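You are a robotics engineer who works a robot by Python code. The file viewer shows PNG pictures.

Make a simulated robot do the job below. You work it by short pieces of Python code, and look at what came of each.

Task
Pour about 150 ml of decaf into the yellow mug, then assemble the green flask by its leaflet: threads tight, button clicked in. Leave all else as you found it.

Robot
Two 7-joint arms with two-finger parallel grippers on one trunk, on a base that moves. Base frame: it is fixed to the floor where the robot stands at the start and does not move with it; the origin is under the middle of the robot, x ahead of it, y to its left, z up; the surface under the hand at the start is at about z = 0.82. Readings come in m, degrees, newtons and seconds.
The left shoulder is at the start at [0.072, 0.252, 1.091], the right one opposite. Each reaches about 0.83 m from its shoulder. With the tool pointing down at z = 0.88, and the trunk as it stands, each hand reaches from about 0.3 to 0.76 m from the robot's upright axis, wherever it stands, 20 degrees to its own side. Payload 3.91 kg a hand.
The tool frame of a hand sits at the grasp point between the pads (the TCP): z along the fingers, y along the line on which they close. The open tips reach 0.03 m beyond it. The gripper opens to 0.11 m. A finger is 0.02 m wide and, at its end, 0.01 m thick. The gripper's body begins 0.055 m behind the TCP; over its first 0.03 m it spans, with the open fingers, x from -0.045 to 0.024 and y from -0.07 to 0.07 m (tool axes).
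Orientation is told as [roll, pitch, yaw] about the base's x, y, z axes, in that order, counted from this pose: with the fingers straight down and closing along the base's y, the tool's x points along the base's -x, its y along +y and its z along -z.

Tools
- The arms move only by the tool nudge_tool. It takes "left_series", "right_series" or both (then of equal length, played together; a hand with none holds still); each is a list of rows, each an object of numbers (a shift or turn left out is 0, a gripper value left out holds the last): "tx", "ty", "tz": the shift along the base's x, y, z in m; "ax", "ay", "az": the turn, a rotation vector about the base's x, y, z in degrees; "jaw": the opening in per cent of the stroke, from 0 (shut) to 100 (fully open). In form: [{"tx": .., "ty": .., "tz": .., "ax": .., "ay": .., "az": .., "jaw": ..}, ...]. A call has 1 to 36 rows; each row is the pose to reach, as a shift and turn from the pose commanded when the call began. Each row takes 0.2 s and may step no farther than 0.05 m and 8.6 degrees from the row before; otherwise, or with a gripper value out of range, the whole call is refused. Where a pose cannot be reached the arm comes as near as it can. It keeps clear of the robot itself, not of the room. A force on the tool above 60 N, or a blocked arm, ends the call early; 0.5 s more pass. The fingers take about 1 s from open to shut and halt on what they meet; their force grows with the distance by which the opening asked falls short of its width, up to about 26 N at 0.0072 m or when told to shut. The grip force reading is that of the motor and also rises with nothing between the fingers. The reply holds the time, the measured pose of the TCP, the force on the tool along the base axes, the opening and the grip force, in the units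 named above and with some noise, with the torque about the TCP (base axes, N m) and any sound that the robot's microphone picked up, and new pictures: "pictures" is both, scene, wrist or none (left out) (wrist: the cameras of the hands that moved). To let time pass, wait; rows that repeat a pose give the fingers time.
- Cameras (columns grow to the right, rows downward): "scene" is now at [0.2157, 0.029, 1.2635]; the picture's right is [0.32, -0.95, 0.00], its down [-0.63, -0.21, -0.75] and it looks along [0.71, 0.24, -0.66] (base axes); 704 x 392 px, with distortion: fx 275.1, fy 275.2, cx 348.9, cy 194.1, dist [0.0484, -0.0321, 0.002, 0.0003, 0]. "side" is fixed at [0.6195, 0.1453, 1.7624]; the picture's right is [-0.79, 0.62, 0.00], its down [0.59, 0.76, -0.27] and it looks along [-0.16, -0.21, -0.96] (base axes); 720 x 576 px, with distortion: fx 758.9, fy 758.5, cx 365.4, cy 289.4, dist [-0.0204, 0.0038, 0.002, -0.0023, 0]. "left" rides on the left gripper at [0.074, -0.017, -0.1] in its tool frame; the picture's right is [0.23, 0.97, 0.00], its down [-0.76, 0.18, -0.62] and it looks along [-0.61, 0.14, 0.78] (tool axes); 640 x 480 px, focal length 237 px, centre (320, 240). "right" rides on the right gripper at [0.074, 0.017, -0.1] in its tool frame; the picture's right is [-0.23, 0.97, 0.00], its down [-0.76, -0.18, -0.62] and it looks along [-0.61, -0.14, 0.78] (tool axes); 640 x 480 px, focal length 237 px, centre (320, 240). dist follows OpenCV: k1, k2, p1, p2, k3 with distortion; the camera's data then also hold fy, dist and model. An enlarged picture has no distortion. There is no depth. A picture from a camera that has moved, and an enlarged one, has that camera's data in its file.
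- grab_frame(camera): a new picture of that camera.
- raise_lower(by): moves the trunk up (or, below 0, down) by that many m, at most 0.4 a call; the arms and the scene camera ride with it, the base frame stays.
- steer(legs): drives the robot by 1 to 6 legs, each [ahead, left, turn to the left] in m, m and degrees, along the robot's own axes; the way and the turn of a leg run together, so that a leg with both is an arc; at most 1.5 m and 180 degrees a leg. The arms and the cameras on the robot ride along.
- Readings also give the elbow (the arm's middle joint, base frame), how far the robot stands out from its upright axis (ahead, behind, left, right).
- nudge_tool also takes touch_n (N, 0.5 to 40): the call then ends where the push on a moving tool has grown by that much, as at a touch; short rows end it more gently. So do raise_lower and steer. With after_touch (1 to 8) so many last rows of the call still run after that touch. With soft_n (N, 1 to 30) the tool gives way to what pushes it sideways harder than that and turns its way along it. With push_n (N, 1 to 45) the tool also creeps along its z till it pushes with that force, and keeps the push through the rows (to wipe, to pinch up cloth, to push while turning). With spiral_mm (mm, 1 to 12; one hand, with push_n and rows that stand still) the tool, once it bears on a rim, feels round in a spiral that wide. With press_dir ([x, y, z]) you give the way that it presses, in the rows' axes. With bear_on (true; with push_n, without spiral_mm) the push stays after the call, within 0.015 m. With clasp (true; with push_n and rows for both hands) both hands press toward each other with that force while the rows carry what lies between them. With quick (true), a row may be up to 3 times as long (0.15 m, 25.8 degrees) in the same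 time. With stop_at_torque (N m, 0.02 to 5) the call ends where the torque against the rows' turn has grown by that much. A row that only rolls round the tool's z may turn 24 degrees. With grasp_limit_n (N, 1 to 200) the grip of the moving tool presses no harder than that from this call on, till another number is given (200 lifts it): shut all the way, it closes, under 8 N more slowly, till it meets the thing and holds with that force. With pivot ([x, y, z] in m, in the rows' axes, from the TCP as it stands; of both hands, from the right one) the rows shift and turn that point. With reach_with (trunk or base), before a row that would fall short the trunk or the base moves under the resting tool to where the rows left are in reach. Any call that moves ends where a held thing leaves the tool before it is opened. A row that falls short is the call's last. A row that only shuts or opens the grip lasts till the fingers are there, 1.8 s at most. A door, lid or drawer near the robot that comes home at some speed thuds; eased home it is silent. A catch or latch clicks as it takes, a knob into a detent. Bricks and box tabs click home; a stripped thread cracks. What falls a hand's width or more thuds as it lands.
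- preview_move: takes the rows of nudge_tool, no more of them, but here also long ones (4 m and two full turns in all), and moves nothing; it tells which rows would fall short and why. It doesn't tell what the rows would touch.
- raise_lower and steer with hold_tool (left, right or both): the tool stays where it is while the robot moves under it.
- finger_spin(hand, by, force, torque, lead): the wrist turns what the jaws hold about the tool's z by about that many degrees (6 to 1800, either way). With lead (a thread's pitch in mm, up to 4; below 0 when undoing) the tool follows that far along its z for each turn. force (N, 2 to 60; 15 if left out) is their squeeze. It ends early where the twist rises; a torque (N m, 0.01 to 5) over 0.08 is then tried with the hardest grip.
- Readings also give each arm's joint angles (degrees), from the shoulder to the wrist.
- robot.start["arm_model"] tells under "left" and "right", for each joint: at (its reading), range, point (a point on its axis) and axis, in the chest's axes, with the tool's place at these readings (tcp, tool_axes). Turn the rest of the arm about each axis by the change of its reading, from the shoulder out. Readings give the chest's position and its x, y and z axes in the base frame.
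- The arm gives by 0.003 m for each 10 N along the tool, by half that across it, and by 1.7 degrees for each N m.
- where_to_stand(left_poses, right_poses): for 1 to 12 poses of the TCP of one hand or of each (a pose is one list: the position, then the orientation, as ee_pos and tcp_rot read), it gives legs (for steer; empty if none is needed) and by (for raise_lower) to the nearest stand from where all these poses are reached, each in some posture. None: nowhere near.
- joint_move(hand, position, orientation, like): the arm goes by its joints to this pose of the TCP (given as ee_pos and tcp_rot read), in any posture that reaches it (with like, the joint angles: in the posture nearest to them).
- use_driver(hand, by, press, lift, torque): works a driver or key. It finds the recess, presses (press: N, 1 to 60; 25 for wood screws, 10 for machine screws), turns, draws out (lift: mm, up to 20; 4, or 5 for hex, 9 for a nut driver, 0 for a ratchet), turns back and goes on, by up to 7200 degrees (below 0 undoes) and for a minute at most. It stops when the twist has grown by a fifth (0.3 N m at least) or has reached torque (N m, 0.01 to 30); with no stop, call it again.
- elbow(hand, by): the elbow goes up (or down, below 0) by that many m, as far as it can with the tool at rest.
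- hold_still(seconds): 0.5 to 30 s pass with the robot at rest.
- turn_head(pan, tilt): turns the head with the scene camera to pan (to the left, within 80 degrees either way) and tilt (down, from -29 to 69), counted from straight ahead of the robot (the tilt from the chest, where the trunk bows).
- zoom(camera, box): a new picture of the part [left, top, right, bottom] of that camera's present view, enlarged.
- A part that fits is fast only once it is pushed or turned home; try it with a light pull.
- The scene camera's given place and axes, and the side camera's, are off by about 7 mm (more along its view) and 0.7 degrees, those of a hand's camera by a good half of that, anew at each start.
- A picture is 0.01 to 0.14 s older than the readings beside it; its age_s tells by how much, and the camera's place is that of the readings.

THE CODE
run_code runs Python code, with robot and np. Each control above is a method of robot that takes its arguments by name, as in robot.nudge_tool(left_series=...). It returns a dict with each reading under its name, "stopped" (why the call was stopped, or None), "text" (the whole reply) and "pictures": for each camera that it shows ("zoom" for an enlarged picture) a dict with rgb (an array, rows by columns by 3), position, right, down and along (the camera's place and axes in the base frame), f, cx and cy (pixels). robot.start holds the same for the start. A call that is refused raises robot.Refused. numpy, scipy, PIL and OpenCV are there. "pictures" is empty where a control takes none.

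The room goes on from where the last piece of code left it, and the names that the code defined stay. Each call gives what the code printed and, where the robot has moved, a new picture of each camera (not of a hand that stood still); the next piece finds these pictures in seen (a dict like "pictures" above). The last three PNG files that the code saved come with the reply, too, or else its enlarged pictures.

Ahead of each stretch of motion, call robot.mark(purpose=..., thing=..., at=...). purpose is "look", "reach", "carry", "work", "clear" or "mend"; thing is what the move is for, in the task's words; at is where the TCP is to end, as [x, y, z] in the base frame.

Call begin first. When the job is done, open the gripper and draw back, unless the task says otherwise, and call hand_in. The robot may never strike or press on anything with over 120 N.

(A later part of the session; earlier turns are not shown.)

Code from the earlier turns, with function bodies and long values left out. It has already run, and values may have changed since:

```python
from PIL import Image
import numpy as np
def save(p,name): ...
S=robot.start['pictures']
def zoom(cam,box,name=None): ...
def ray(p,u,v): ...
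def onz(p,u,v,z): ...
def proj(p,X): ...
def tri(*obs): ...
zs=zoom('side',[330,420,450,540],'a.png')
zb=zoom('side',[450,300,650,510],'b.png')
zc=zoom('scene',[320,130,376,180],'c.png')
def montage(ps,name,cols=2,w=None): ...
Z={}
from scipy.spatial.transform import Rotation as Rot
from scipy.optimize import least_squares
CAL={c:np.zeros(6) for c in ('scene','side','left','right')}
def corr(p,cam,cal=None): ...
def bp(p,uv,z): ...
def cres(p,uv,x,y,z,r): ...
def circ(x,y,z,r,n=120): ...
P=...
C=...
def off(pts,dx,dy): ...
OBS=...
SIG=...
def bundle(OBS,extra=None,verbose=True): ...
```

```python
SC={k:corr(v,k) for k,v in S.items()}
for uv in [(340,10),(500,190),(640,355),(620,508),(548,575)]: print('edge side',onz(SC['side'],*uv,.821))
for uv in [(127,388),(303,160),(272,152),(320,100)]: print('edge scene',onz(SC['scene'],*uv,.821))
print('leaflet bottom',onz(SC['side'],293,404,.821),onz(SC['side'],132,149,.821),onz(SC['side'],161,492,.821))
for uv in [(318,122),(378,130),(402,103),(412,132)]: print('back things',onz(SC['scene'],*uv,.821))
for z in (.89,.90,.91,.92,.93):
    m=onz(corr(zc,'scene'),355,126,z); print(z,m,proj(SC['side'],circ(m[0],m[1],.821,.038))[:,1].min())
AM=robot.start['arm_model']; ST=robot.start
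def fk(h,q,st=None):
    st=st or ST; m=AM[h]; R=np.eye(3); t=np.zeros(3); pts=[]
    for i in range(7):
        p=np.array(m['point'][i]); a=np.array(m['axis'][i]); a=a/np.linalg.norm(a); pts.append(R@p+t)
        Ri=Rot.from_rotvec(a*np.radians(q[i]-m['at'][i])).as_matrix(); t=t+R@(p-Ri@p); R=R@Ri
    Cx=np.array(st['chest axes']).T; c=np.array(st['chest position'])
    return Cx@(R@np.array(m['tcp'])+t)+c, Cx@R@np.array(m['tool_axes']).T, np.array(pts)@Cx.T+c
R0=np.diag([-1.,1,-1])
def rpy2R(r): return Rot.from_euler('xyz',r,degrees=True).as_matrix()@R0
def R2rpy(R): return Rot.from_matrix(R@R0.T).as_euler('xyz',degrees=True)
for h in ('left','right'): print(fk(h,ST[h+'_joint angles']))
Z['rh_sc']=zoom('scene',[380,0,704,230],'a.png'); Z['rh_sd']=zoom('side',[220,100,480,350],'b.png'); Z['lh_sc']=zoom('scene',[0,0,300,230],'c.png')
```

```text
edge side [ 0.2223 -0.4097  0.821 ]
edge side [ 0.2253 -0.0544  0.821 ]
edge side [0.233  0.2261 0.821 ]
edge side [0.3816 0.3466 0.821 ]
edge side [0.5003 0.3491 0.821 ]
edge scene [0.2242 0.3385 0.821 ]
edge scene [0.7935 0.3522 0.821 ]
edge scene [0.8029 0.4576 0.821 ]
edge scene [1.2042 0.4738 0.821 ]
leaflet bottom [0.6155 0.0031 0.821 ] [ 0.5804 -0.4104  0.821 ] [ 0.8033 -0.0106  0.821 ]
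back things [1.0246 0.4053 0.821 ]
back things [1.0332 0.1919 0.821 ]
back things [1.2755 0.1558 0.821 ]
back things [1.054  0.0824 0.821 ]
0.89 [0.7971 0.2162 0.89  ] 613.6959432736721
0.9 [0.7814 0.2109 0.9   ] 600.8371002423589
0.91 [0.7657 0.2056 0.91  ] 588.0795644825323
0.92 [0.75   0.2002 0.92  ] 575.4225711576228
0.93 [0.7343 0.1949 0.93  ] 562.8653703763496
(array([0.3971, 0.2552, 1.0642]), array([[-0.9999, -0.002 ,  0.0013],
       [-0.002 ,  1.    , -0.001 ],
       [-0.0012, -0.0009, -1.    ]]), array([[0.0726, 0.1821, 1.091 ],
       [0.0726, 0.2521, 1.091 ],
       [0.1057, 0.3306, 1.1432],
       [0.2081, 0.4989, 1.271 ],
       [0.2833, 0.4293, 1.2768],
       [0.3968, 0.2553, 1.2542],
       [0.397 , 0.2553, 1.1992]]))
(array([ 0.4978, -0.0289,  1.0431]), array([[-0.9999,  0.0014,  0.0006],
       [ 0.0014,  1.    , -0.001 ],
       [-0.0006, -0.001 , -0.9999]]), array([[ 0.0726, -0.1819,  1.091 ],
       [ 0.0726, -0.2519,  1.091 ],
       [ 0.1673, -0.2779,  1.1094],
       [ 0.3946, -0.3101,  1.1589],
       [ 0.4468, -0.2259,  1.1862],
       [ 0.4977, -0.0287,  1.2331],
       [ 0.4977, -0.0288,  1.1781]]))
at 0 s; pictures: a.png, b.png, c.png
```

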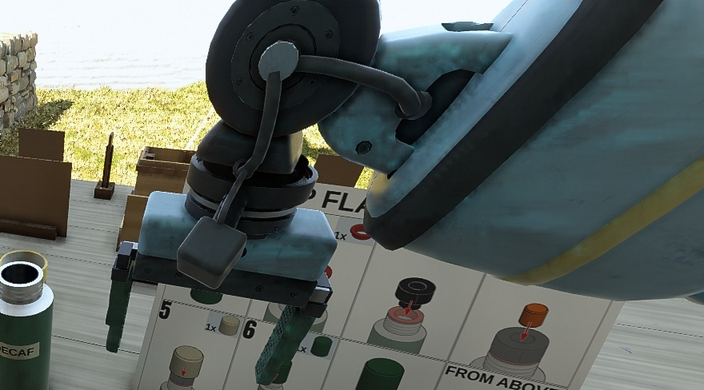

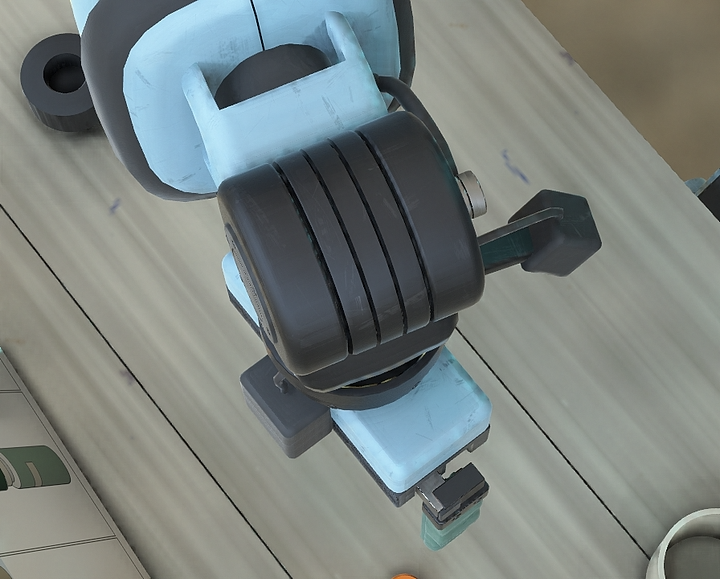

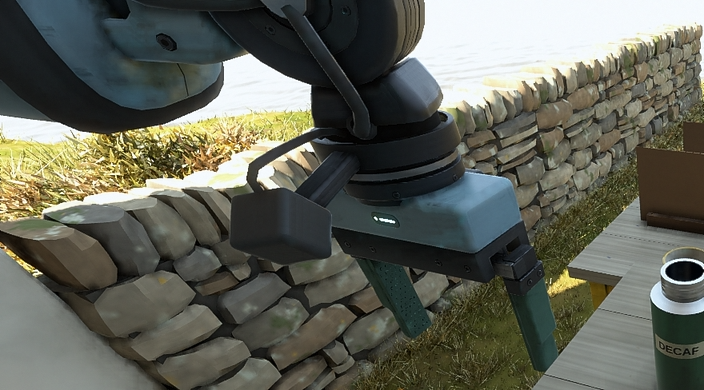

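```python
o,d=ray(SC['side'],124,462); print('leaflet top',o+d*(0.709-o[0])/d[0])
def side(psi,th,up=False):
    a,b=np.radians([psi,th]); z=np.array([np.cos(a)*np.cos(b),np.sin(a)*np.cos(b),-np.sin(b)]); y=np.array([-np.sin(a),np.cos(a),0])*(-1 if up else 1)
    return np.stack([np.cross(y,z),y,z],1)
def rv(v): return Rot.from_rotvec(np.radians(np.asarray(v,float))).as_matrix()
def hd(psi): return np.array([np.cos(np.radians(psi)),np.sin(np.radians(psi)),0])
def ik(h,p,R,q0,st=None,ez=None):
    lo,hi=np.array(AM[h]['range']).T
    def f(q):
        pp,RR,pts=fk(h,q,st)
        return np.r_[(pp-p)*1000,Rot.from_matrix(RR@R.T).as_rotvec(degrees=True)*3,(q-q0)*.01,[] if ez is None else [(pts[3,2]-ez)*50]]
    s=least_squares(f,np.clip(q0,lo+.1,hi-.1),bounds=(lo,hi)); return s.x,np.abs(s.fun[:6]).max()
def interp(p0,Ra,p1,Rb,n):
    w=Rot.from_matrix(Rb@Ra.T).as_rotvec(degrees=True)
    return [(np.array(p0)+(np.array(p1)-p0)*k/n, rv(w*k/n)@Ra) for k in range(1,n+1)]
def track(h,way,q=None,st=None,n=6,show=True):
    st=st or ST; q=np.array(st[h+'_joint angles'] if q is None else q,float); p,R,_=fk(h,q,st)
    for p1,R1 in way:
        for pp,RR in interp(p,R,p1,R1,n): q,e=ik(h,pp,RR,q,st)
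        p,R=np.array(p1),R1; pts=fk(h,q,st)[2]
        if show: print(np.round(p,3),np.round(q),'err %.1f'%e,'elbow',np.round(pts[3],2),'wrist',np.round(pts[5],2))
    return q
F=np.array([P['fx'],P['fy'],.915])
for up in (False,True):
  for psi in (-10,-35):
    print('up',up,'psi',psi); G=side(psi,20,up); Gp=side(-10,20,up)
    way=([(F-.12*G[:,2]+[0,0,.05],side(psi,45)@rv([0,0,90]))] if up else [])+[(F-.1*G[:,2],G),(F,G),([.77,.33,.96],Gp),([.77,.31,.95],rv(hd(-10)*90)@Gp)]
    track('left',way)
```

```text
leaflet top [0.709  0.0503 1.3398]
up False psi -10
[0.493 0.165 0.949] [ -26.  147.   40.  142. -164.   76.  -54.] err 13.4 elbow [0.33 0.42 1.23] wrist [0.32 0.18 1.03]
[0.585 0.148 0.915] [ -39.  147.   49.  121. -164.   64.  -65.] err 18.1 elbow [0.35 0.41 1.18] wrist [0.42 0.17 1.  ]
[0.77 0.33 0.96] [ -59.  132.   77.   78. -151.   20. -111.] err 0.0 elbow [0.32 0.48 1.09] wrist [0.59 0.36 1.02]
[0.77 0.31 0.95] [ -45.  147.   50.   81. -164.   51. -156.] err 44.2 elbow [0.36 0.41 1.15] wrist [0.59 0.26 1.01]
up False psi -35
[0.508 0.202 0.949] [ -66.  107.   82.  134. -164.   29. -110.] err 2.7 elbow [0.2  0.56 1.07] wrist [0.36 0.31 1.02]
[0.585 0.148 0.915] [ -66.  125.   80.  117. -164.   28. -108.] err 8.1 elbow [0.29 0.51 1.06] wrist [0.45 0.25 0.99]
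[0.77 0.33 0.96] [ -59.  132.   77.   78. -151.   20. -110.] err 0.0 elbow [0.32 0.48 1.09] wrist [0.59 0.36 1.02]
[0.77 0.31 0.95] [ -45.  147.   50.   81. -164.   51. -156.] err 44.2 elbow [0.36 0.41 1.15] wrist [0.59 0.26 1.01]
up True psi -10
[0.474 0.168 1.006] [ -10.  139.   47.  139. -122.   56. -172.] err 0.0 elbow [0.26 0.45 1.28] wrist [0.34 0.19 1.14]
[0.493 0.165 0.949] [ -10.  147.   27.  144. -164.   58. -172.] err 148.1 elbow [0.28 0.42 1.29] wrist [0.33 0.22 1.07]
[0.585 0.148 0.915] [ -19.  147.   31.  130. -164.   52. -172.] err 160.4 elbow [0.31 0.42 1.26] wrist [0.39 0.22 1.04]
[0.77 0.33 0.96] [ -23.  147.   21.   89. -164.   20. -172.] err 167.3 elbow [0.32 0.42 1.24] wrist [0.56 0.35 1.07]
[0.77 0.31 0.95] [ -26.  147.   18.  105. -164.   67. -172.] err 393.2 elbow [0.33 0.43 1.22] wrist [0.49 0.32 0.99]
up True psi -35
[0.493 0.213 1.006] [  10.  147.   11.  132. -146.    6. -172.] err 0.5 elbow [0.2  0.43 1.35] wrist [0.38 0.29 1.14]
[0.508 0.202 0.949] [  -3.  147.   23.  144. -164.   51. -172.] err 132.8 elbow [0.25 0.42 1.31] wrist [0.33 0.23 1.09]
[0.585 0.148 0.915] [ -15.  147.   30.  129. -164.   41. -172.] err 144.8 elbow [0.29 0.42 1.28] wrist [0.4  0.22 1.07]
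[0.77 0.33 0.96] [ -23.  147.   21.   89. -164.   20. -172.] err 167.3 elbow [0.32 0.42 1.24] wrist [0.56 0.35 1.07]
[0.77 0.31 0.95] [ -26.  147.   18.  105. -164.   67. -172.] err 393.2 elbow [0.33 0.43 1.22] wrist [0.49 0.32 0.99]
at 0 s; pictures: none, as the robot has not moved
```

```python
rng=np.random.default_rng(0)
def allik(h,p,R,ez,st=None,n=25):
    lo,hi=np.array(AM[h]['range']).T; out=[]
    for k in range(n):
        q,e=ik(h,np.array(p),R,rng.uniform(lo,hi),st,ez); 
        if e<1:
            q,e=ik(h,np.array(p),R,q,st,ez)
            if all(np.abs(q-o).max()>25 for o in out): out.append(q)
    return out
import time; t0=time.time()
for up in (False,True):
  for psi in (-25,):
    G=side(psi,15,up); print('up',up,'psi',psi)
    for ez in (1.0,1.1):
        for q in allik('left',F,G,ez,n=14): print('  ',ez,np.round(q),np.round(fk('left',q)[2][3],2))
print(time.time()-t0)
```

```text
up False psi -25
   1.0 [-66. 128.  74. 121. -10. -45.  98.] [0.3  0.49 1.06]
   1.0 [  44.    7.   -9.  121. -157.   58.  172.] [0.18 0.29 0.78]
   1.0 [ 96.  53. -85. 121.  -3. -44.  81.] [0.28 0.5  1.  ]
   1.1 [ 126.   48. -121.  121.  -14.  -47.  111.] [0.31 0.48 1.1 ]
   1.1 [ 131.   46. -128.  121.  164.   48.  -63.] [0.32 0.47 1.12]
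   1.1 [-49. 134.  52. 121. 164.  48. -63.] [0.32 0.47 1.12]
   1.1 [-54. 132.  59. 121. -14. -47. 111.] [0.31 0.48 1.1 ]
   1.1 [  44.    7.   -9.  121. -157.   59.  172.] [0.18 0.29 0.78]
up True psi -25
   1.0 [-66. 128.  74. 121. -10. -45. -82.] [0.3  0.49 1.06]
   1.0 [ 44.   7.  -9. 121.  23. -59. 172.] [0.18 0.29 0.78]
   1.1 [ 131.   46. -128.  121.  164.   48.  117.] [0.32 0.47 1.12]
   1.1 [ 45. -23.  11. 121.  21. -71. 139.] [0.18 0.13 0.8 ]
   1.1 [-54. 132.  59. 121. -14. -47. -69.] [0.31 0.48 1.1 ]
   1.1 [  45.  -23.   11.  121. -159.   71.  -41.] [0.18 0.13 0.8 ]
   1.1 [ 44.   7.  -9. 121.  23. -59. 172.] [0.18 0.29 0.78]
   1.1 [ 126.   48. -121.  121.  -14.  -47.  -69.] [0.31 0.48 1.1 ]
2.921252489089966
at 0 s; pictures: none, as the robot has not moved
```

```python
def pose(p,R): return [float(v) for v in np.r_[p,R2rpy(R)]]
for xy in [(.585,.148),(.552,.122),(.52,.11)]:
    r=robot.where_to_stand(right_poses=[[*xy,1.03,0,0,40],[*xy,1.11,0,0,40],[.475,-.334,.87,0,0,0],[.402,-.157,.855,0,0,0]],left_poses=[pose([*xy,.92],side(-45,15))])
    print(xy,r['text'])
    p0=np.array(ST['right_ee_pos'])
    r=robot.preview_move(right_series=[dict(tx=xy[0]-p0[0],ty=xy[1]-p0[1],tz=z-p0[2],az=40) for z in (1.03,1.06,1.09,1.12)]); print(r['text'])
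```

```text
(0.585, 0.148) legs: [[0.075, 0.0, 0.0], [0.0, 0.0, 15.0]]
by: 0.1
right hand would fall short: row 1, 2, 3, 4 (row 1: the arm would meet the robot's body; short by 0.062 m and 13.0 degrees; no clear posture reaches the last pose from here; it does with the base 0.071 m ahead and 0.071 to the left; it does with the tool turned by [19.0, -23.0, 0.0] degrees about the base axes; with reach_with the robot looks for a place from which the rows are in reach)
(0.552, 0.122) legs: [[0.075, 0.0, 0.0], [0.0, 0.0, 15.0]]
by: 0.1
right hand would fall short: row 1, 2, 3, 4 (row 1: the arm would meet the robot's body; short by 0.022 m and 5.0 degrees; no clear posture reaches the last pose from here; it does with the base 0.071 m ahead and 0.071 to the left; it does with the tool turned by [10.0, -11.0, 0.0] degrees about the base axes; with reach_with the robot looks for a place from which the rows are in reach)
(0.52, 0.11) legs: [[0.0, 0.075, 0.0], [0.0, 0.0, 15.0]]
by: 0.0
right hand would fall short: row 2, 3, 4 (row 2: the arm would meet the robot's body; short by 0.01 m and 0.0 degrees; the last pose is in reach with the trunk moved by 0.1 m; with reach_with the robot looks for a place from which the rows are in reach)
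at 0 s; pictures: scene, side
```

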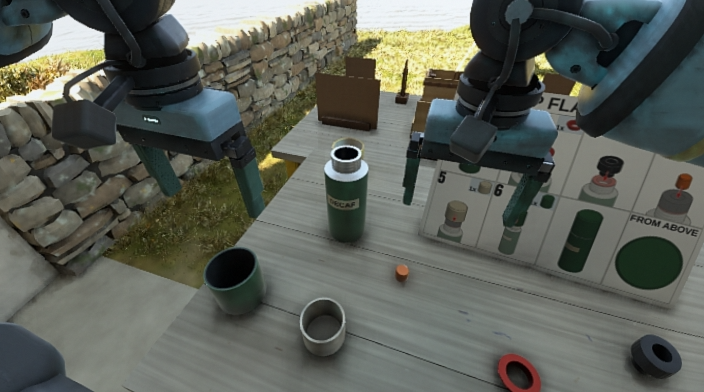

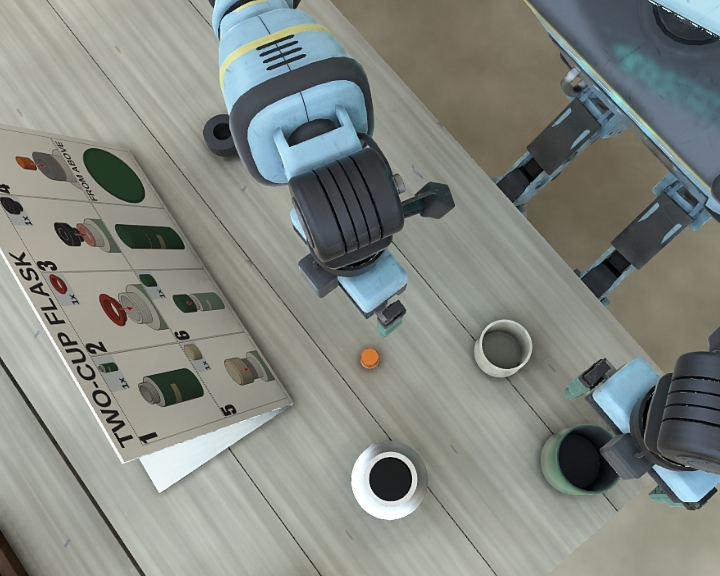

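```python
a=zoom('side',[400,0,720,380],'a.png'); b=zoom('scene',[0,200,300,392],'b.png'); c=zoom('left',[300,0,640,320],'c.png')
for z in (0.1,.3,.5):
    print(z,[onz(SC['side'],*uv,z)[:2] for uv in [(515,190),(600,285),(590,110),(670,200),(400,30),(680,330)]])
```

```text
0.1 [array([-0.1031, -0.1861]), array([-0.1018,  0.1112]), array([-0.3896, -0.2315]), array([-0.3778,  0.0608]), array([-0.1635, -0.6943]), array([-0.1729,  0.3013])]
0.3 [array([-0.0164, -0.1461]), array([-0.0153,  0.1155]), array([-0.2686, -0.186 ]), array([-0.2582,  0.0712]), array([-0.0696, -0.5933]), array([-0.0779,  0.2828])]
0.5 [array([ 0.0702, -0.1061]), array([0.0712, 0.1198]), array([-0.1475, -0.1406]), array([-0.1386,  0.0815]), array([ 0.0243, -0.4923]), array([0.0172, 0.2643])]
at 0 s; pictures: a.png, b.png, c.png
```

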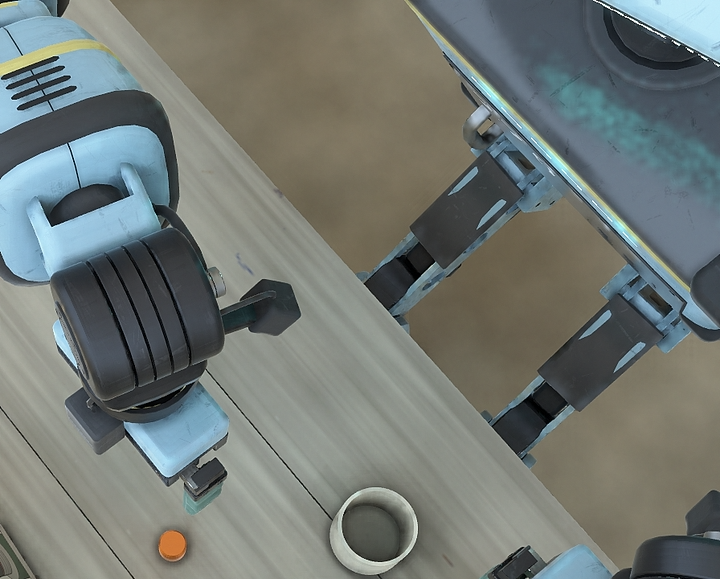

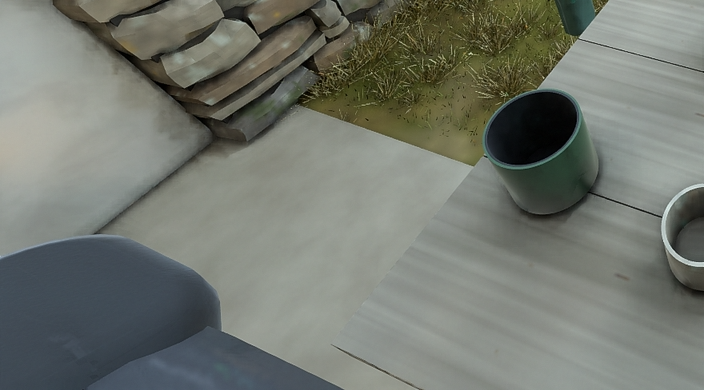

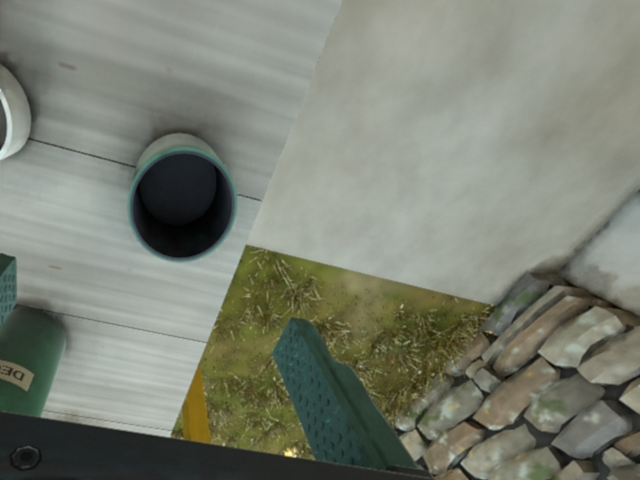

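```python
fx,fy=P['fx'],P['fy']
Gp=side(-20,15)
RP=[([fx,fy,1.03],rpy2R([0,0,40])),([fx,fy,1.11],rpy2R([0,0,40])),([.475,-.334,.87],R0),([.402,-.157,.855],R0),([.373,.10,.857],side(85,15,True)),([fx,fy-.015,1.02],side(70,-15)),([fx,fy-.015,1.08],side(70,-15))]
LP=[([fx,fy,.92],side(-70,15)),([.79,.32,.97],Gp),([.79,.29,.96],rv(hd(-20)*90)@Gp),([.391,.28,.865],side(-80,10,True)),([fx,fy,1.02],side(-70,-10)),([fx,fy,1.11],side(-70,-10))]
def rel(ps,s):
    Rz=rv([0,0,-s[2]]); return [pose(Rz@(np.array(p)-[s[0],s[1],0]),Rz@R) for p,R in ps]
for s in [(0,.15,0),(.04,.15,0),(.04,.12,0),(.03,.10,10),(.05,.08,10),(.03,.13,5)]:
    print(s,robot.where_to_stand(right_poses=rel(RP,s),left_poses=rel(LP,s))['text'].replace('\n',' '))
s=(.04,.14,0)
for p in rel(RP,s): print('R',robot.where_to_stand(right_poses=[p])['text'].replace('\n',' '))
for p in rel(LP,s): print('L',robot.where_to_stand(left_poses=[p])['text'].replace('\n',' '))
```

```text
(0, 0.15, 0) legs: [[0.075, 0.0, 0.0]] by: 0.0
(0.04, 0.15, 0) legs: [[0.075, 0.0, 0.0]] by: 0.1
(0.04, 0.12, 0) legs: [[0.075, 0.0, 0.0]] by: 0.1
(0.03, 0.1, 10) legs: [[0.075, 0.0, 0.0]] by: 0.1
(0.05, 0.08, 10) legs: [[0.075, 0.0, 0.0], [0.0, 0.0, -15.0]] by: 0.1
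(0.03, 0.13, 5) legs: [[0.075, 0.0, 0.0]] by: 0.1
R legs: [[0.075, 0.0, 0.0]] by: 0.0
R legs: [[0.0, 0.0, 15.0]] by: 0.0
R legs: [] by: 0.0
R legs: [] by: 0.0
R legs: [] by: 0.0
R legs: [] by: 0.0
R legs: [] by: 0.0
L legs: [] by: 0.0
L legs: [] by: 0.0
L legs: [] by: 0.0
L legs: [] by: 0.0
L legs: [] by: 0.0
L legs: [] by: 0.0
at 0 s; pictures: scene, side
```

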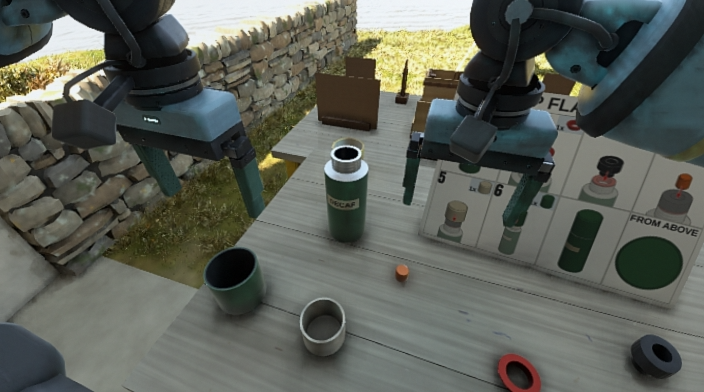

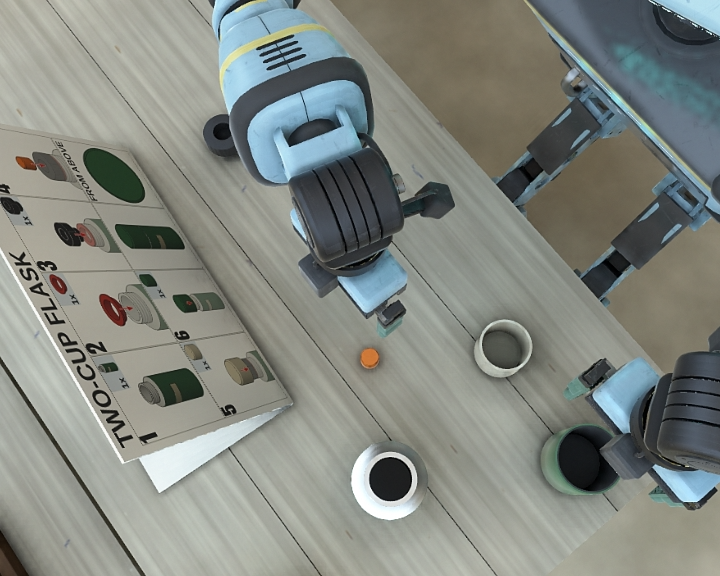

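```python
for ax_,ay_ in [(.555,.13),(.585,.148)]:
  RP=[([ax_,ay_,1.03],rpy2R([0,0,40])),([ax_,ay_,1.11],rpy2R([0,0,40])),([.475,-.334,.87],R0),([.402,-.157,.855],R0),([.373,.10,.857],side(85,15,True)),([ax_,ay_-.015,1.02],side(70,-15)),([ax_,ay_-.015,1.08],side(70,-15))]
  LP=[([fx,fy,.92],side(-70,15)),([.79,.32,.97],Gp),([.79,.29,.96],rv(hd(-20)*90)@Gp),([.391,.28,.865],side(-80,10,True)),([ax_,ay_,1.02],side(-70,-10)),([ax_,ay_,1.11],side(-70,-10))]
  for s in [(.04,.15,0),(.06,.15,0),(.06,.17,0),(.05,.15,5),(.075,.15,0)]:
    print(ax_,s,robot.where_to_stand(right_poses=rel(RP,s),left_poses=rel(LP,s))['text'].replace('\n',' '))
def stand(s):
    st=dict(ST); Rz=rv([0,0,s[2]]); st['chest position']=Rz@np.array(ST['chest position'])+[s[0],s[1],0]; st['chest axes']=(Rz@np.array(ST['chest axes']).T).T; return st
st=stand((.06,.15,0))
G=side(-70,18)
print('left from present posture')
q=track('left',[(F-.12*G[:,2]+[0,0,.02],G),(F,G),([.79,.32,.97],side(-25,18)),([.79,.29,.96],rv(hd(-25)*90)@side(-25,18)),([.555,.13,.92],G)],st=st)
print('others')
for ez in (1.0,1.1):
    for q in allik('left',F-.12*G[:,2]+[0,0,.02],G,ez,st=st,n=20): print('  ',ez,np.round(q),np.round(fk('left',q,st)[2][3],2))
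```

```text
0.555 (0.04, 0.15, 0) legs: [] by: 0.0
0.555 (0.06, 0.15, 0) legs: [] by: 0.0
0.555 (0.06, 0.17, 0) legs: [] by: 0.0
0.555 (0.05, 0.15, 5) legs: [] by: 0.0
0.555 (0.075, 0.15, 0) legs: [] by: 0.0
0.585 (0.04, 0.15, 0) legs: [[0.075, 0.0, 0.0]] by: 0.1
0.585 (0.06, 0.15, 0) legs: [[0.075, 0.0, 0.0]] by: 0.1
0.585 (0.06, 0.17, 0) legs: [[0.075, 0.0, 0.0]] by: 0.1
0.585 (0.05, 0.15, 5) legs: [[0.075, 0.0, 0.0]] by: 0.1
0.585 (0.075, 0.15, 0) legs: [[0.0, 0.075, 0.0]] by: 0.0
left from present posture
[0.546 0.256 0.972] [ -28.  130.   39.  123. -113.  -15. -156.] err 0.0 elbow [0.34 0.65 1.19] wrist [0.48 0.43 1.03]
[0.585 0.148 0.915] [ -66.  140.   77.  110. -129.    4. -151.] err 0.0 elbow [0.41 0.59 1.05] wrist [0.52 0.32 0.97]
[0.79 0.32 0.97] [ -65.  138.   88.   89. -154.   25. -116.] err 0.0 elbow [0.4  0.6  1.06] wrist [0.63 0.4  1.03]
[0.79 0.29 0.96] [ -52.  147.   70.   93. -164.   48. -172.] err 55.9 elbow [0.43 0.56 1.12] wrist [0.61 0.32 1.04]
[0.555 0.13  0.92 ] [ -66.  141.   77.  116. -161.   10. -119.] err 0.0 elbow [0.41 0.59 1.05] wrist [0.49 0.3  0.98]
others
   1.0 [ 89.  59. -64. 123.  98. -27. -23.] [0.3  0.67 1.  ]
   1.0 [-66. 118.  86. 123. -65.  14. 146.] [0.32 0.68 1.07]
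   1.0 [ 89.  59. -64. 123. -82.  27. 157.] [0.3  0.67 1.  ]
   1.0 [-66. 118.  86. 123. 115. -14. -34.] [0.32 0.68 1.07]
   1.0 [ -42.  122.   57.  123. -164.   -7. -110.] [0.33 0.67 1.14]
   1.1 [ 138.   58. -123.  123. -164.   -7. -110.] [0.33 0.67 1.14]
   1.1 [-54. 120.  71. 123. -43.   9. 126.] [0.32 0.68 1.1 ]
   1.1 [ 126.   61. -108.  123.  -44.    9.  127.] [0.32 0.68 1.1 ]
   1.1 [ -42.  122.   57.  123. -164.   -7. -110.] [0.33 0.67 1.14]
   1.1 [ 126.   61. -108.  123.  136.   -9.  -53.] [0.32 0.68 1.1 ]
   1.1 [-54. 119.  72. 123. 136.  -9. -53.] [0.32 0.68 1.1 ]
at 0 s; pictures: scene, side
```

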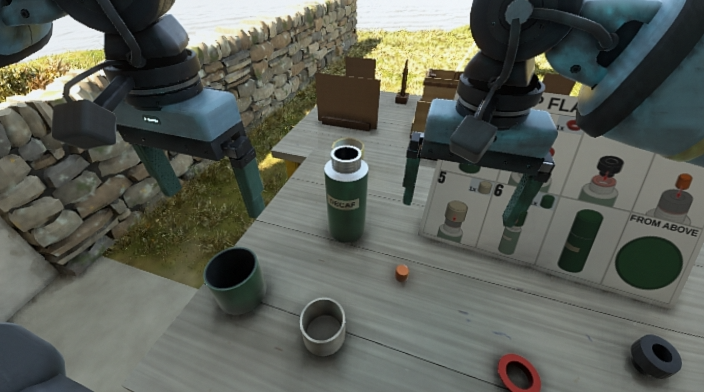

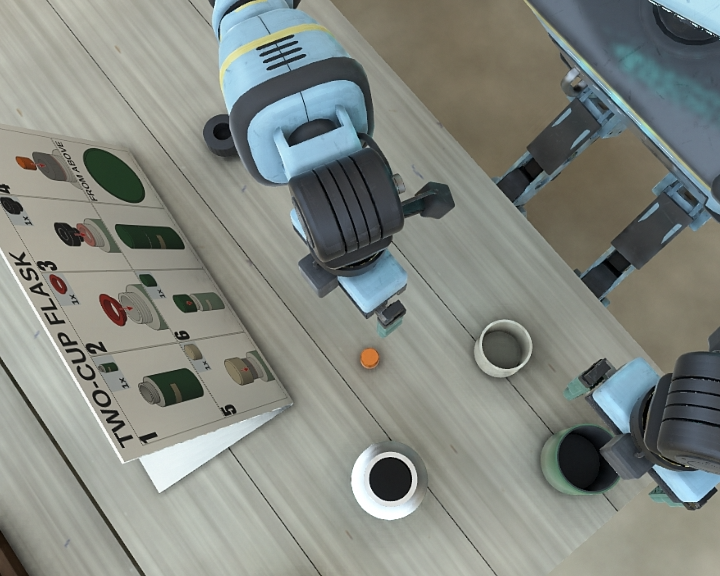

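```python
def upd(r,show=True):
    global ST
    ST={**ST,**{k:v for k,v in r.items() if k!='pictures'}}
    if show: print(r['text'])
    return r
robot.mark(purpose='reach',thing='green flask',at=[0.458,0.405,1.063])
r=upd(robot.steer(legs=[[0.06,0.15,0]],hold_tool='right'))
```

```text
t: 5.3
left_ee_pos: [0.4338, 0.3491, 1.0634]
left_tcp_rot: [0.0, -0.1, 0.1]
left_contact_force: [-0.8, 0.4, 0.3]
left_moment: [-0.02, 0.0, 0.04]
left_gripper_width: 0.11
left_finger_force: 0.0
left_joint angles: [-1.9, 128.3, 52.4, 122.1, -56.5, 83.7, -123.0]
left_elbow: [0.2452, 0.5935, 1.2699]
right_ee_pos: [0.4977, -0.0287, 1.0437]
right_tcp_rot: [-0.1, -0.1, 0.0]
right_contact_force: [-0.1, 0.5, -0.4]
right_moment: [0.01, 0.04, -0.02]
right_gripper_width: 0.11
right_finger_force: 0.0
right_joint angles: [130.0, 32.1, -76.9, 106.3, -76.7, 105.0, -103.1]
right_elbow: [0.4015, -0.3086, 1.1454]
trunk travel left (down, up): [-0.355, 0.159]
robot x, y, heading: [0.0345, 0.0963, -0.1]
stands out: [0.505, 0.305, 0.575, 0.472]
chest position: [0.0927, 0.0941, 1.1005]
chest axes: [[0.8625, 0.0, -0.506], [0.0, 1.0, 0.0], [0.506, 0.0, 0.8625]]
head pan, tilt: [18.7, 41.4]
stops so far: 1
stopped in leg 1: the robot was blocked (the scanner: something stands in the base's way); the commanded pose is now the measured one
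at 5 s; pictures: scene, left, side
```

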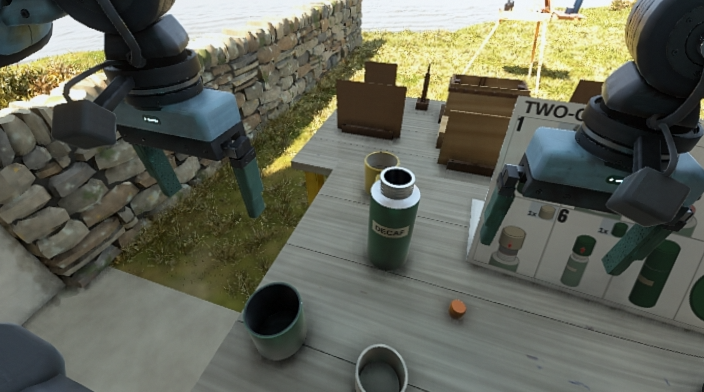

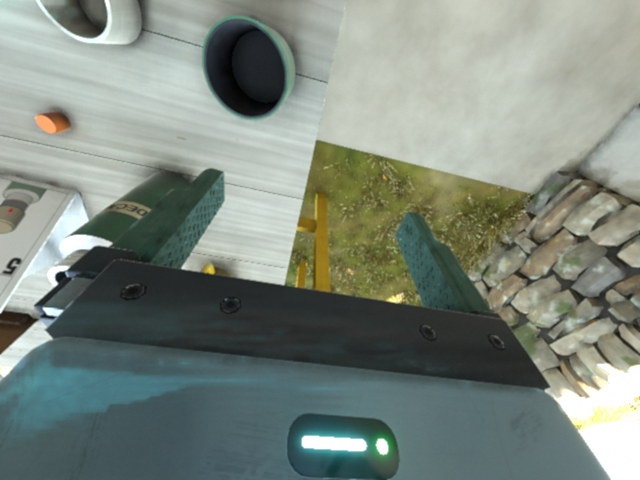

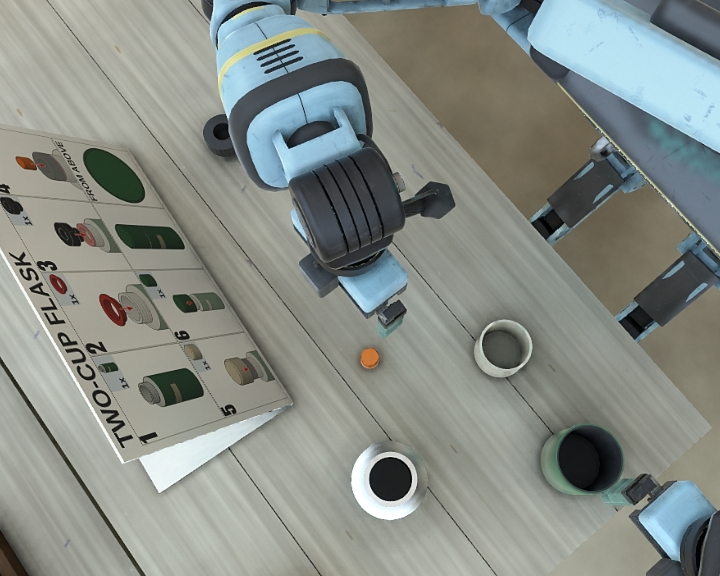

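```python
for ax_,ay_ in [(.555,.13),(.548,.122),(.535,.12),(.52,.12)]:
  RP=[([ax_,ay_,1.03],rpy2R([0,0,40])),([ax_,ay_,1.11],rpy2R([0,0,40])),([.475,-.334,.87],R0),([.402,-.157,.855],R0),([.373,.10,.857],side(85,15,True)),([ax_,ay_-.015,1.02],side(70,-15)),([ax_,ay_-.015,1.08],side(70,-15))]
  LP=[([fx,fy,.92],side(-60,15)),([.79,.32,.97],Gp),([.79,.29,.96],rv(hd(-20)*90)@Gp),([.391,.28,.865],side(-80,10,True)),([ax_,ay_,1.02],side(-70,-10)),([ax_,ay_,1.11],side(-70,-10))]
  print(ax_,robot.where_to_stand(right_poses=rel(RP,(0,0,0)),left_poses=rel(LP,(0,0,0)))['text'].replace('\n',' '))
  p0=np.array(ST['right_ee_pos'])
  print('   ',robot.preview_move(right_series=[dict(tx=ax_-p0[0],ty=ay_-p0[1],tz=z-p0[2],az=40) for z in (1.02,1.06,1.09,1.12)])['text'])
Z['mug_sc2']=zoom('scene',[330,140,450,210],'a.png'); Z['fl_sc2']=zoom('scene',[290,150,510,275],'b.png')
Z['but_sc2']=zoom('scene',[400,277,515,340]); Z['but_l2']=zoom('left',[0,83,107,163]); Z['gc_l2']=zoom('left',[175,10,325,122]); Z['gc_sc2']=zoom('scene',[195,275,355,365])
montage([Z[k] for k in ('but_sc2','but_l2','gc_sc2','gc_l2')],'c.png')
```

```text
0.555 legs: [] by: 0.0
    every row is in reach
0.548 legs: [] by: 0.0
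    every row is in reach
0.535 legs: [] by: 0.0
    every row is in reach
0.52 legs: [] by: 0.0
    every row is in reach
at 5 s; pictures: scene, side, a.png, b.png, c.png
```

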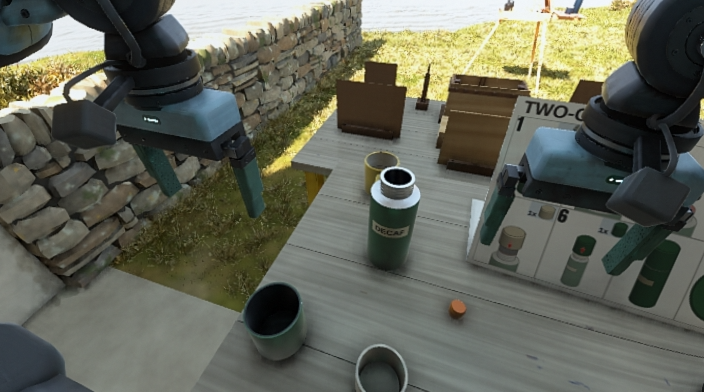

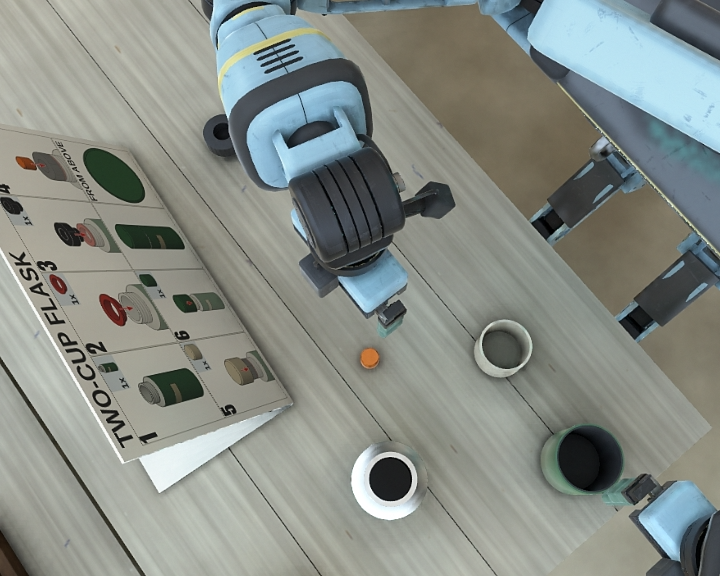

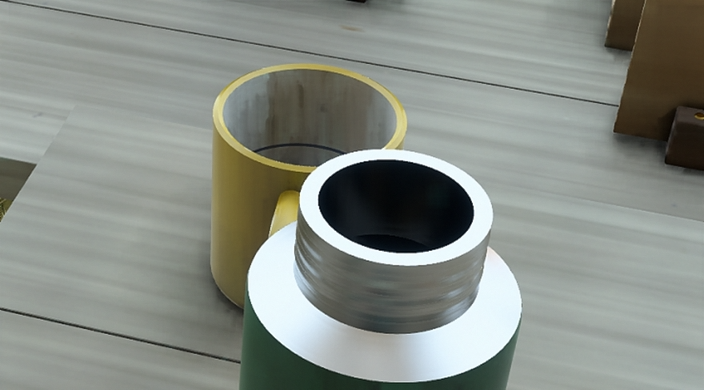

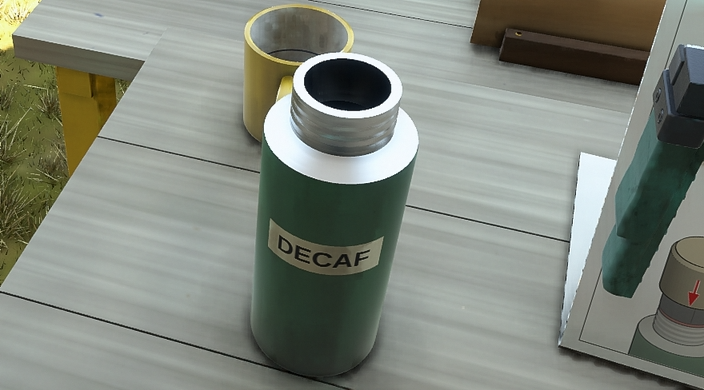

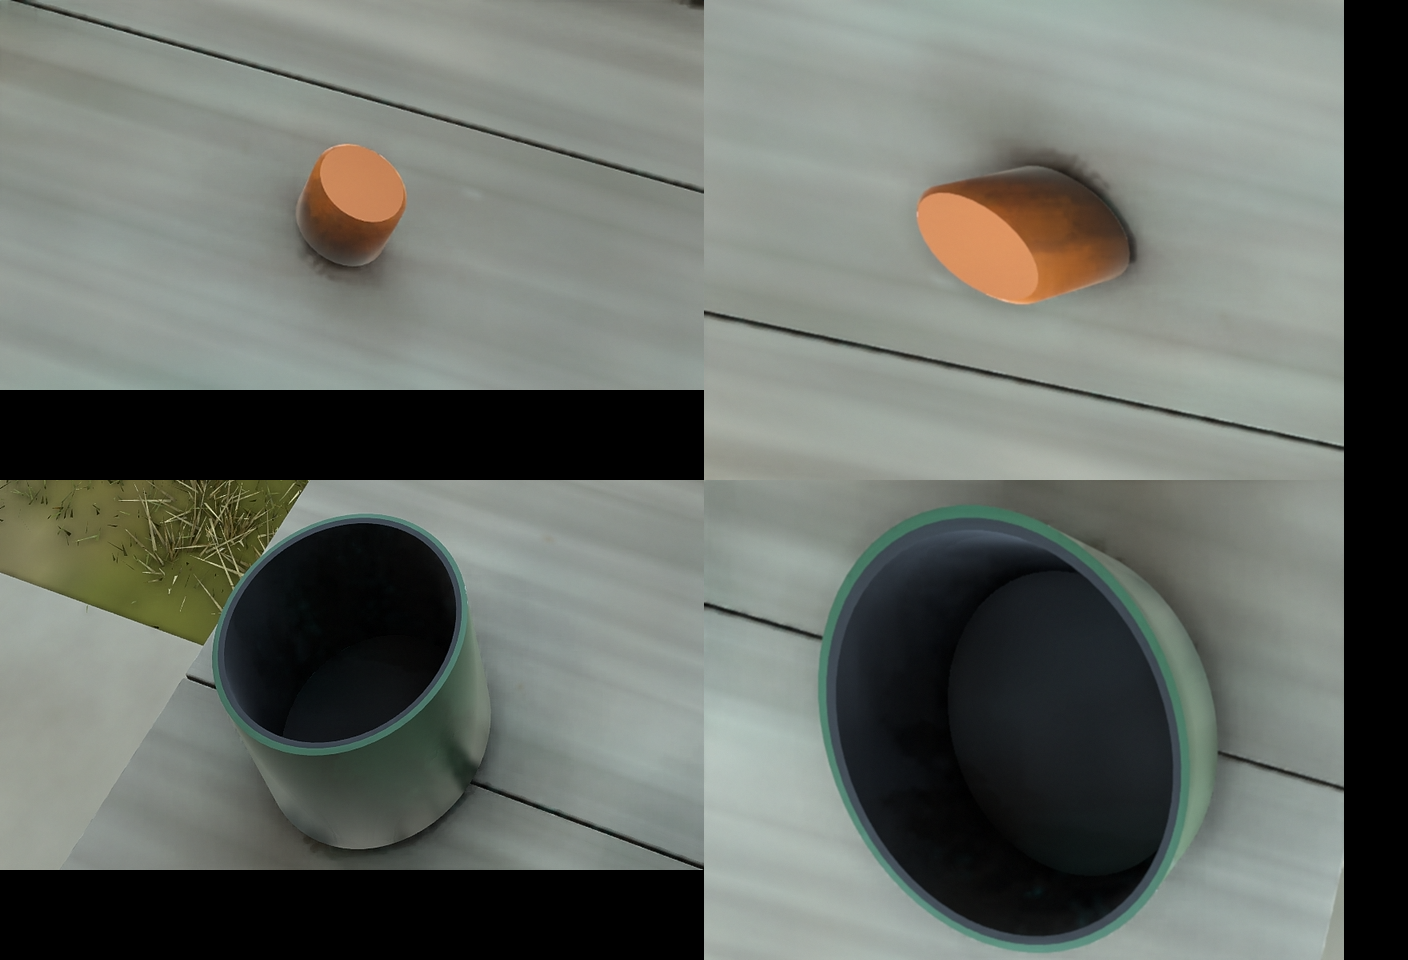

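```python
print(Z['mug_sc2']['position']-S['scene']['position'],Z['fl_sc2']['position']-S['scene']['position'],Z['but_l2']['position']-S['left']['position'])
P.update(mx=.77,my=.207,mz=.905,mro=.039,mri=.035,mlz=.865)
C.update(mo=('mx','my','mz','mro'),mi=('mx','my','mz','mri'),ml=('mx','my','mlz','mri'),mb=('mx','my','T','mro'))
OBS+=[('scene','mug_sc2','mo',[(305,64),(212,112),(407,120),(270,166)]),('scene','mug_sc2','mi',[(305,69),(222,112),(397,120),(300,166)]),('scene','mug_sc2','ml',[(296,144),(260,149),(335,150)]),
('scene','mouth_sc','mo',[(355,61),(229,128),(481,126)]),('scene','mouth_sc','mi',[(355,68),(242,126),(467,126)]),
('scene','mug_sc2','fo',[(385,149),(299,200),(493,214),(405,266)]),('scene','mug_sc2','fi',[(388,159),(318,200),(474,211),(403,253)]),('scene','mug_sc2','fs',[(248,285),(522,305),(398,383)]),
('scene','but_sc2','bt',[(352,145),(320,174),(371,222),(404,192)]),('left','but_l2','bt',off([(945,193),(919,215),(1015,297),(1038,272)],704,0)),
('scene','gc_sc2','go',off([(365,513),(212,662),(313,755),(467,605)],0,480)),('left','gc_l2','go',off([(965,505),(818,685),(1038,953),(1190,778)],704,480)),('left','gc_l2','gi',off([(970,528),(836,692),(1034,935),(1173,775)],704,480))]
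bundle(OBS,lambda p,cal:[(p['T']-.82)/.004])
for fl in (.004,.006,.008): print('volume at line',np.pi*P['mri']**2*(P['mlz']-P['T']-fl)*1e6)
```

```text
[0.0371 0.0947 0.    ] [0.0371 0.0947 0.    ] [ 0.0368  0.0946 -0.0012]
fx=0.5843(2.6)  fy=0.1486(2.5)  fz=1.0106(2.2)  fro=0.0259(0.1)  fri=0.0208(0.1)  fsz=0.9808(2.2)  fR=0.0384(0.1)  T=0.8211(2.2)  wx=0.3719(2.6)  wy=0.1119(2.5)  wz=0.8695(2.2)  wro=0.0321(0.1)  wri=0.0289(0.1)  gx=0.3892(2.6)  gy=0.2700(2.5)  gz=0.8979(2.2)  gro=0.0388(0.1)  gri=0.0352(0.1)  bx=0.5061(2.6)  by=0.0186(2.5)  bz=0.8435(2.2)  brt=0.0101(0.0)  br=0.0110(0.2)  sx=0.4759(2.7)  sy=-0.3340(2.6)  sz=0.8615(2.3)  sro=0.0258(0.1)  sri=0.0127(0.1)  sz2=0.8399(2.4)  srb=0.0156(0.4)  rx=0.4026(2.7)  ry=-0.1571(2.6)  rz=0.8347(2.2)  rro=0.0257(0.1)  rri=0.0166(0.1)  mx=0.7738(3.1)  my=0.2101(2.6)  mz=0.9050(2.6)  mro=0.0401(0.2)  mri=0.0359(0.2)  mlz=0.8654(2.7)
{'scene': array([ 0.0107,  0.0061, -0.006 ,  0.0077, -0.0029,  0.0033]), 'side': array([ 0.0022, -0.0008, -0.0039,  0.0015,  0.0034, -0.003 ]), 'left': array([ 0.0017, -0.0002,  0.003 ,  0.0121,  0.0029, -0.01  ]), 'right': array([ 0.0016,  0.001 , -0.0018,  0.0026, -0.0021, -0.0044])}
cost 59.450345837552916
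stop_sc so [-0.1  2.   1.7 -1.6]
volume at line 163.0539808215379
volume at line 154.9724309165858
volume at line 146.8908810116337
at 5 s; pictures: none, as the robot has not moved
```

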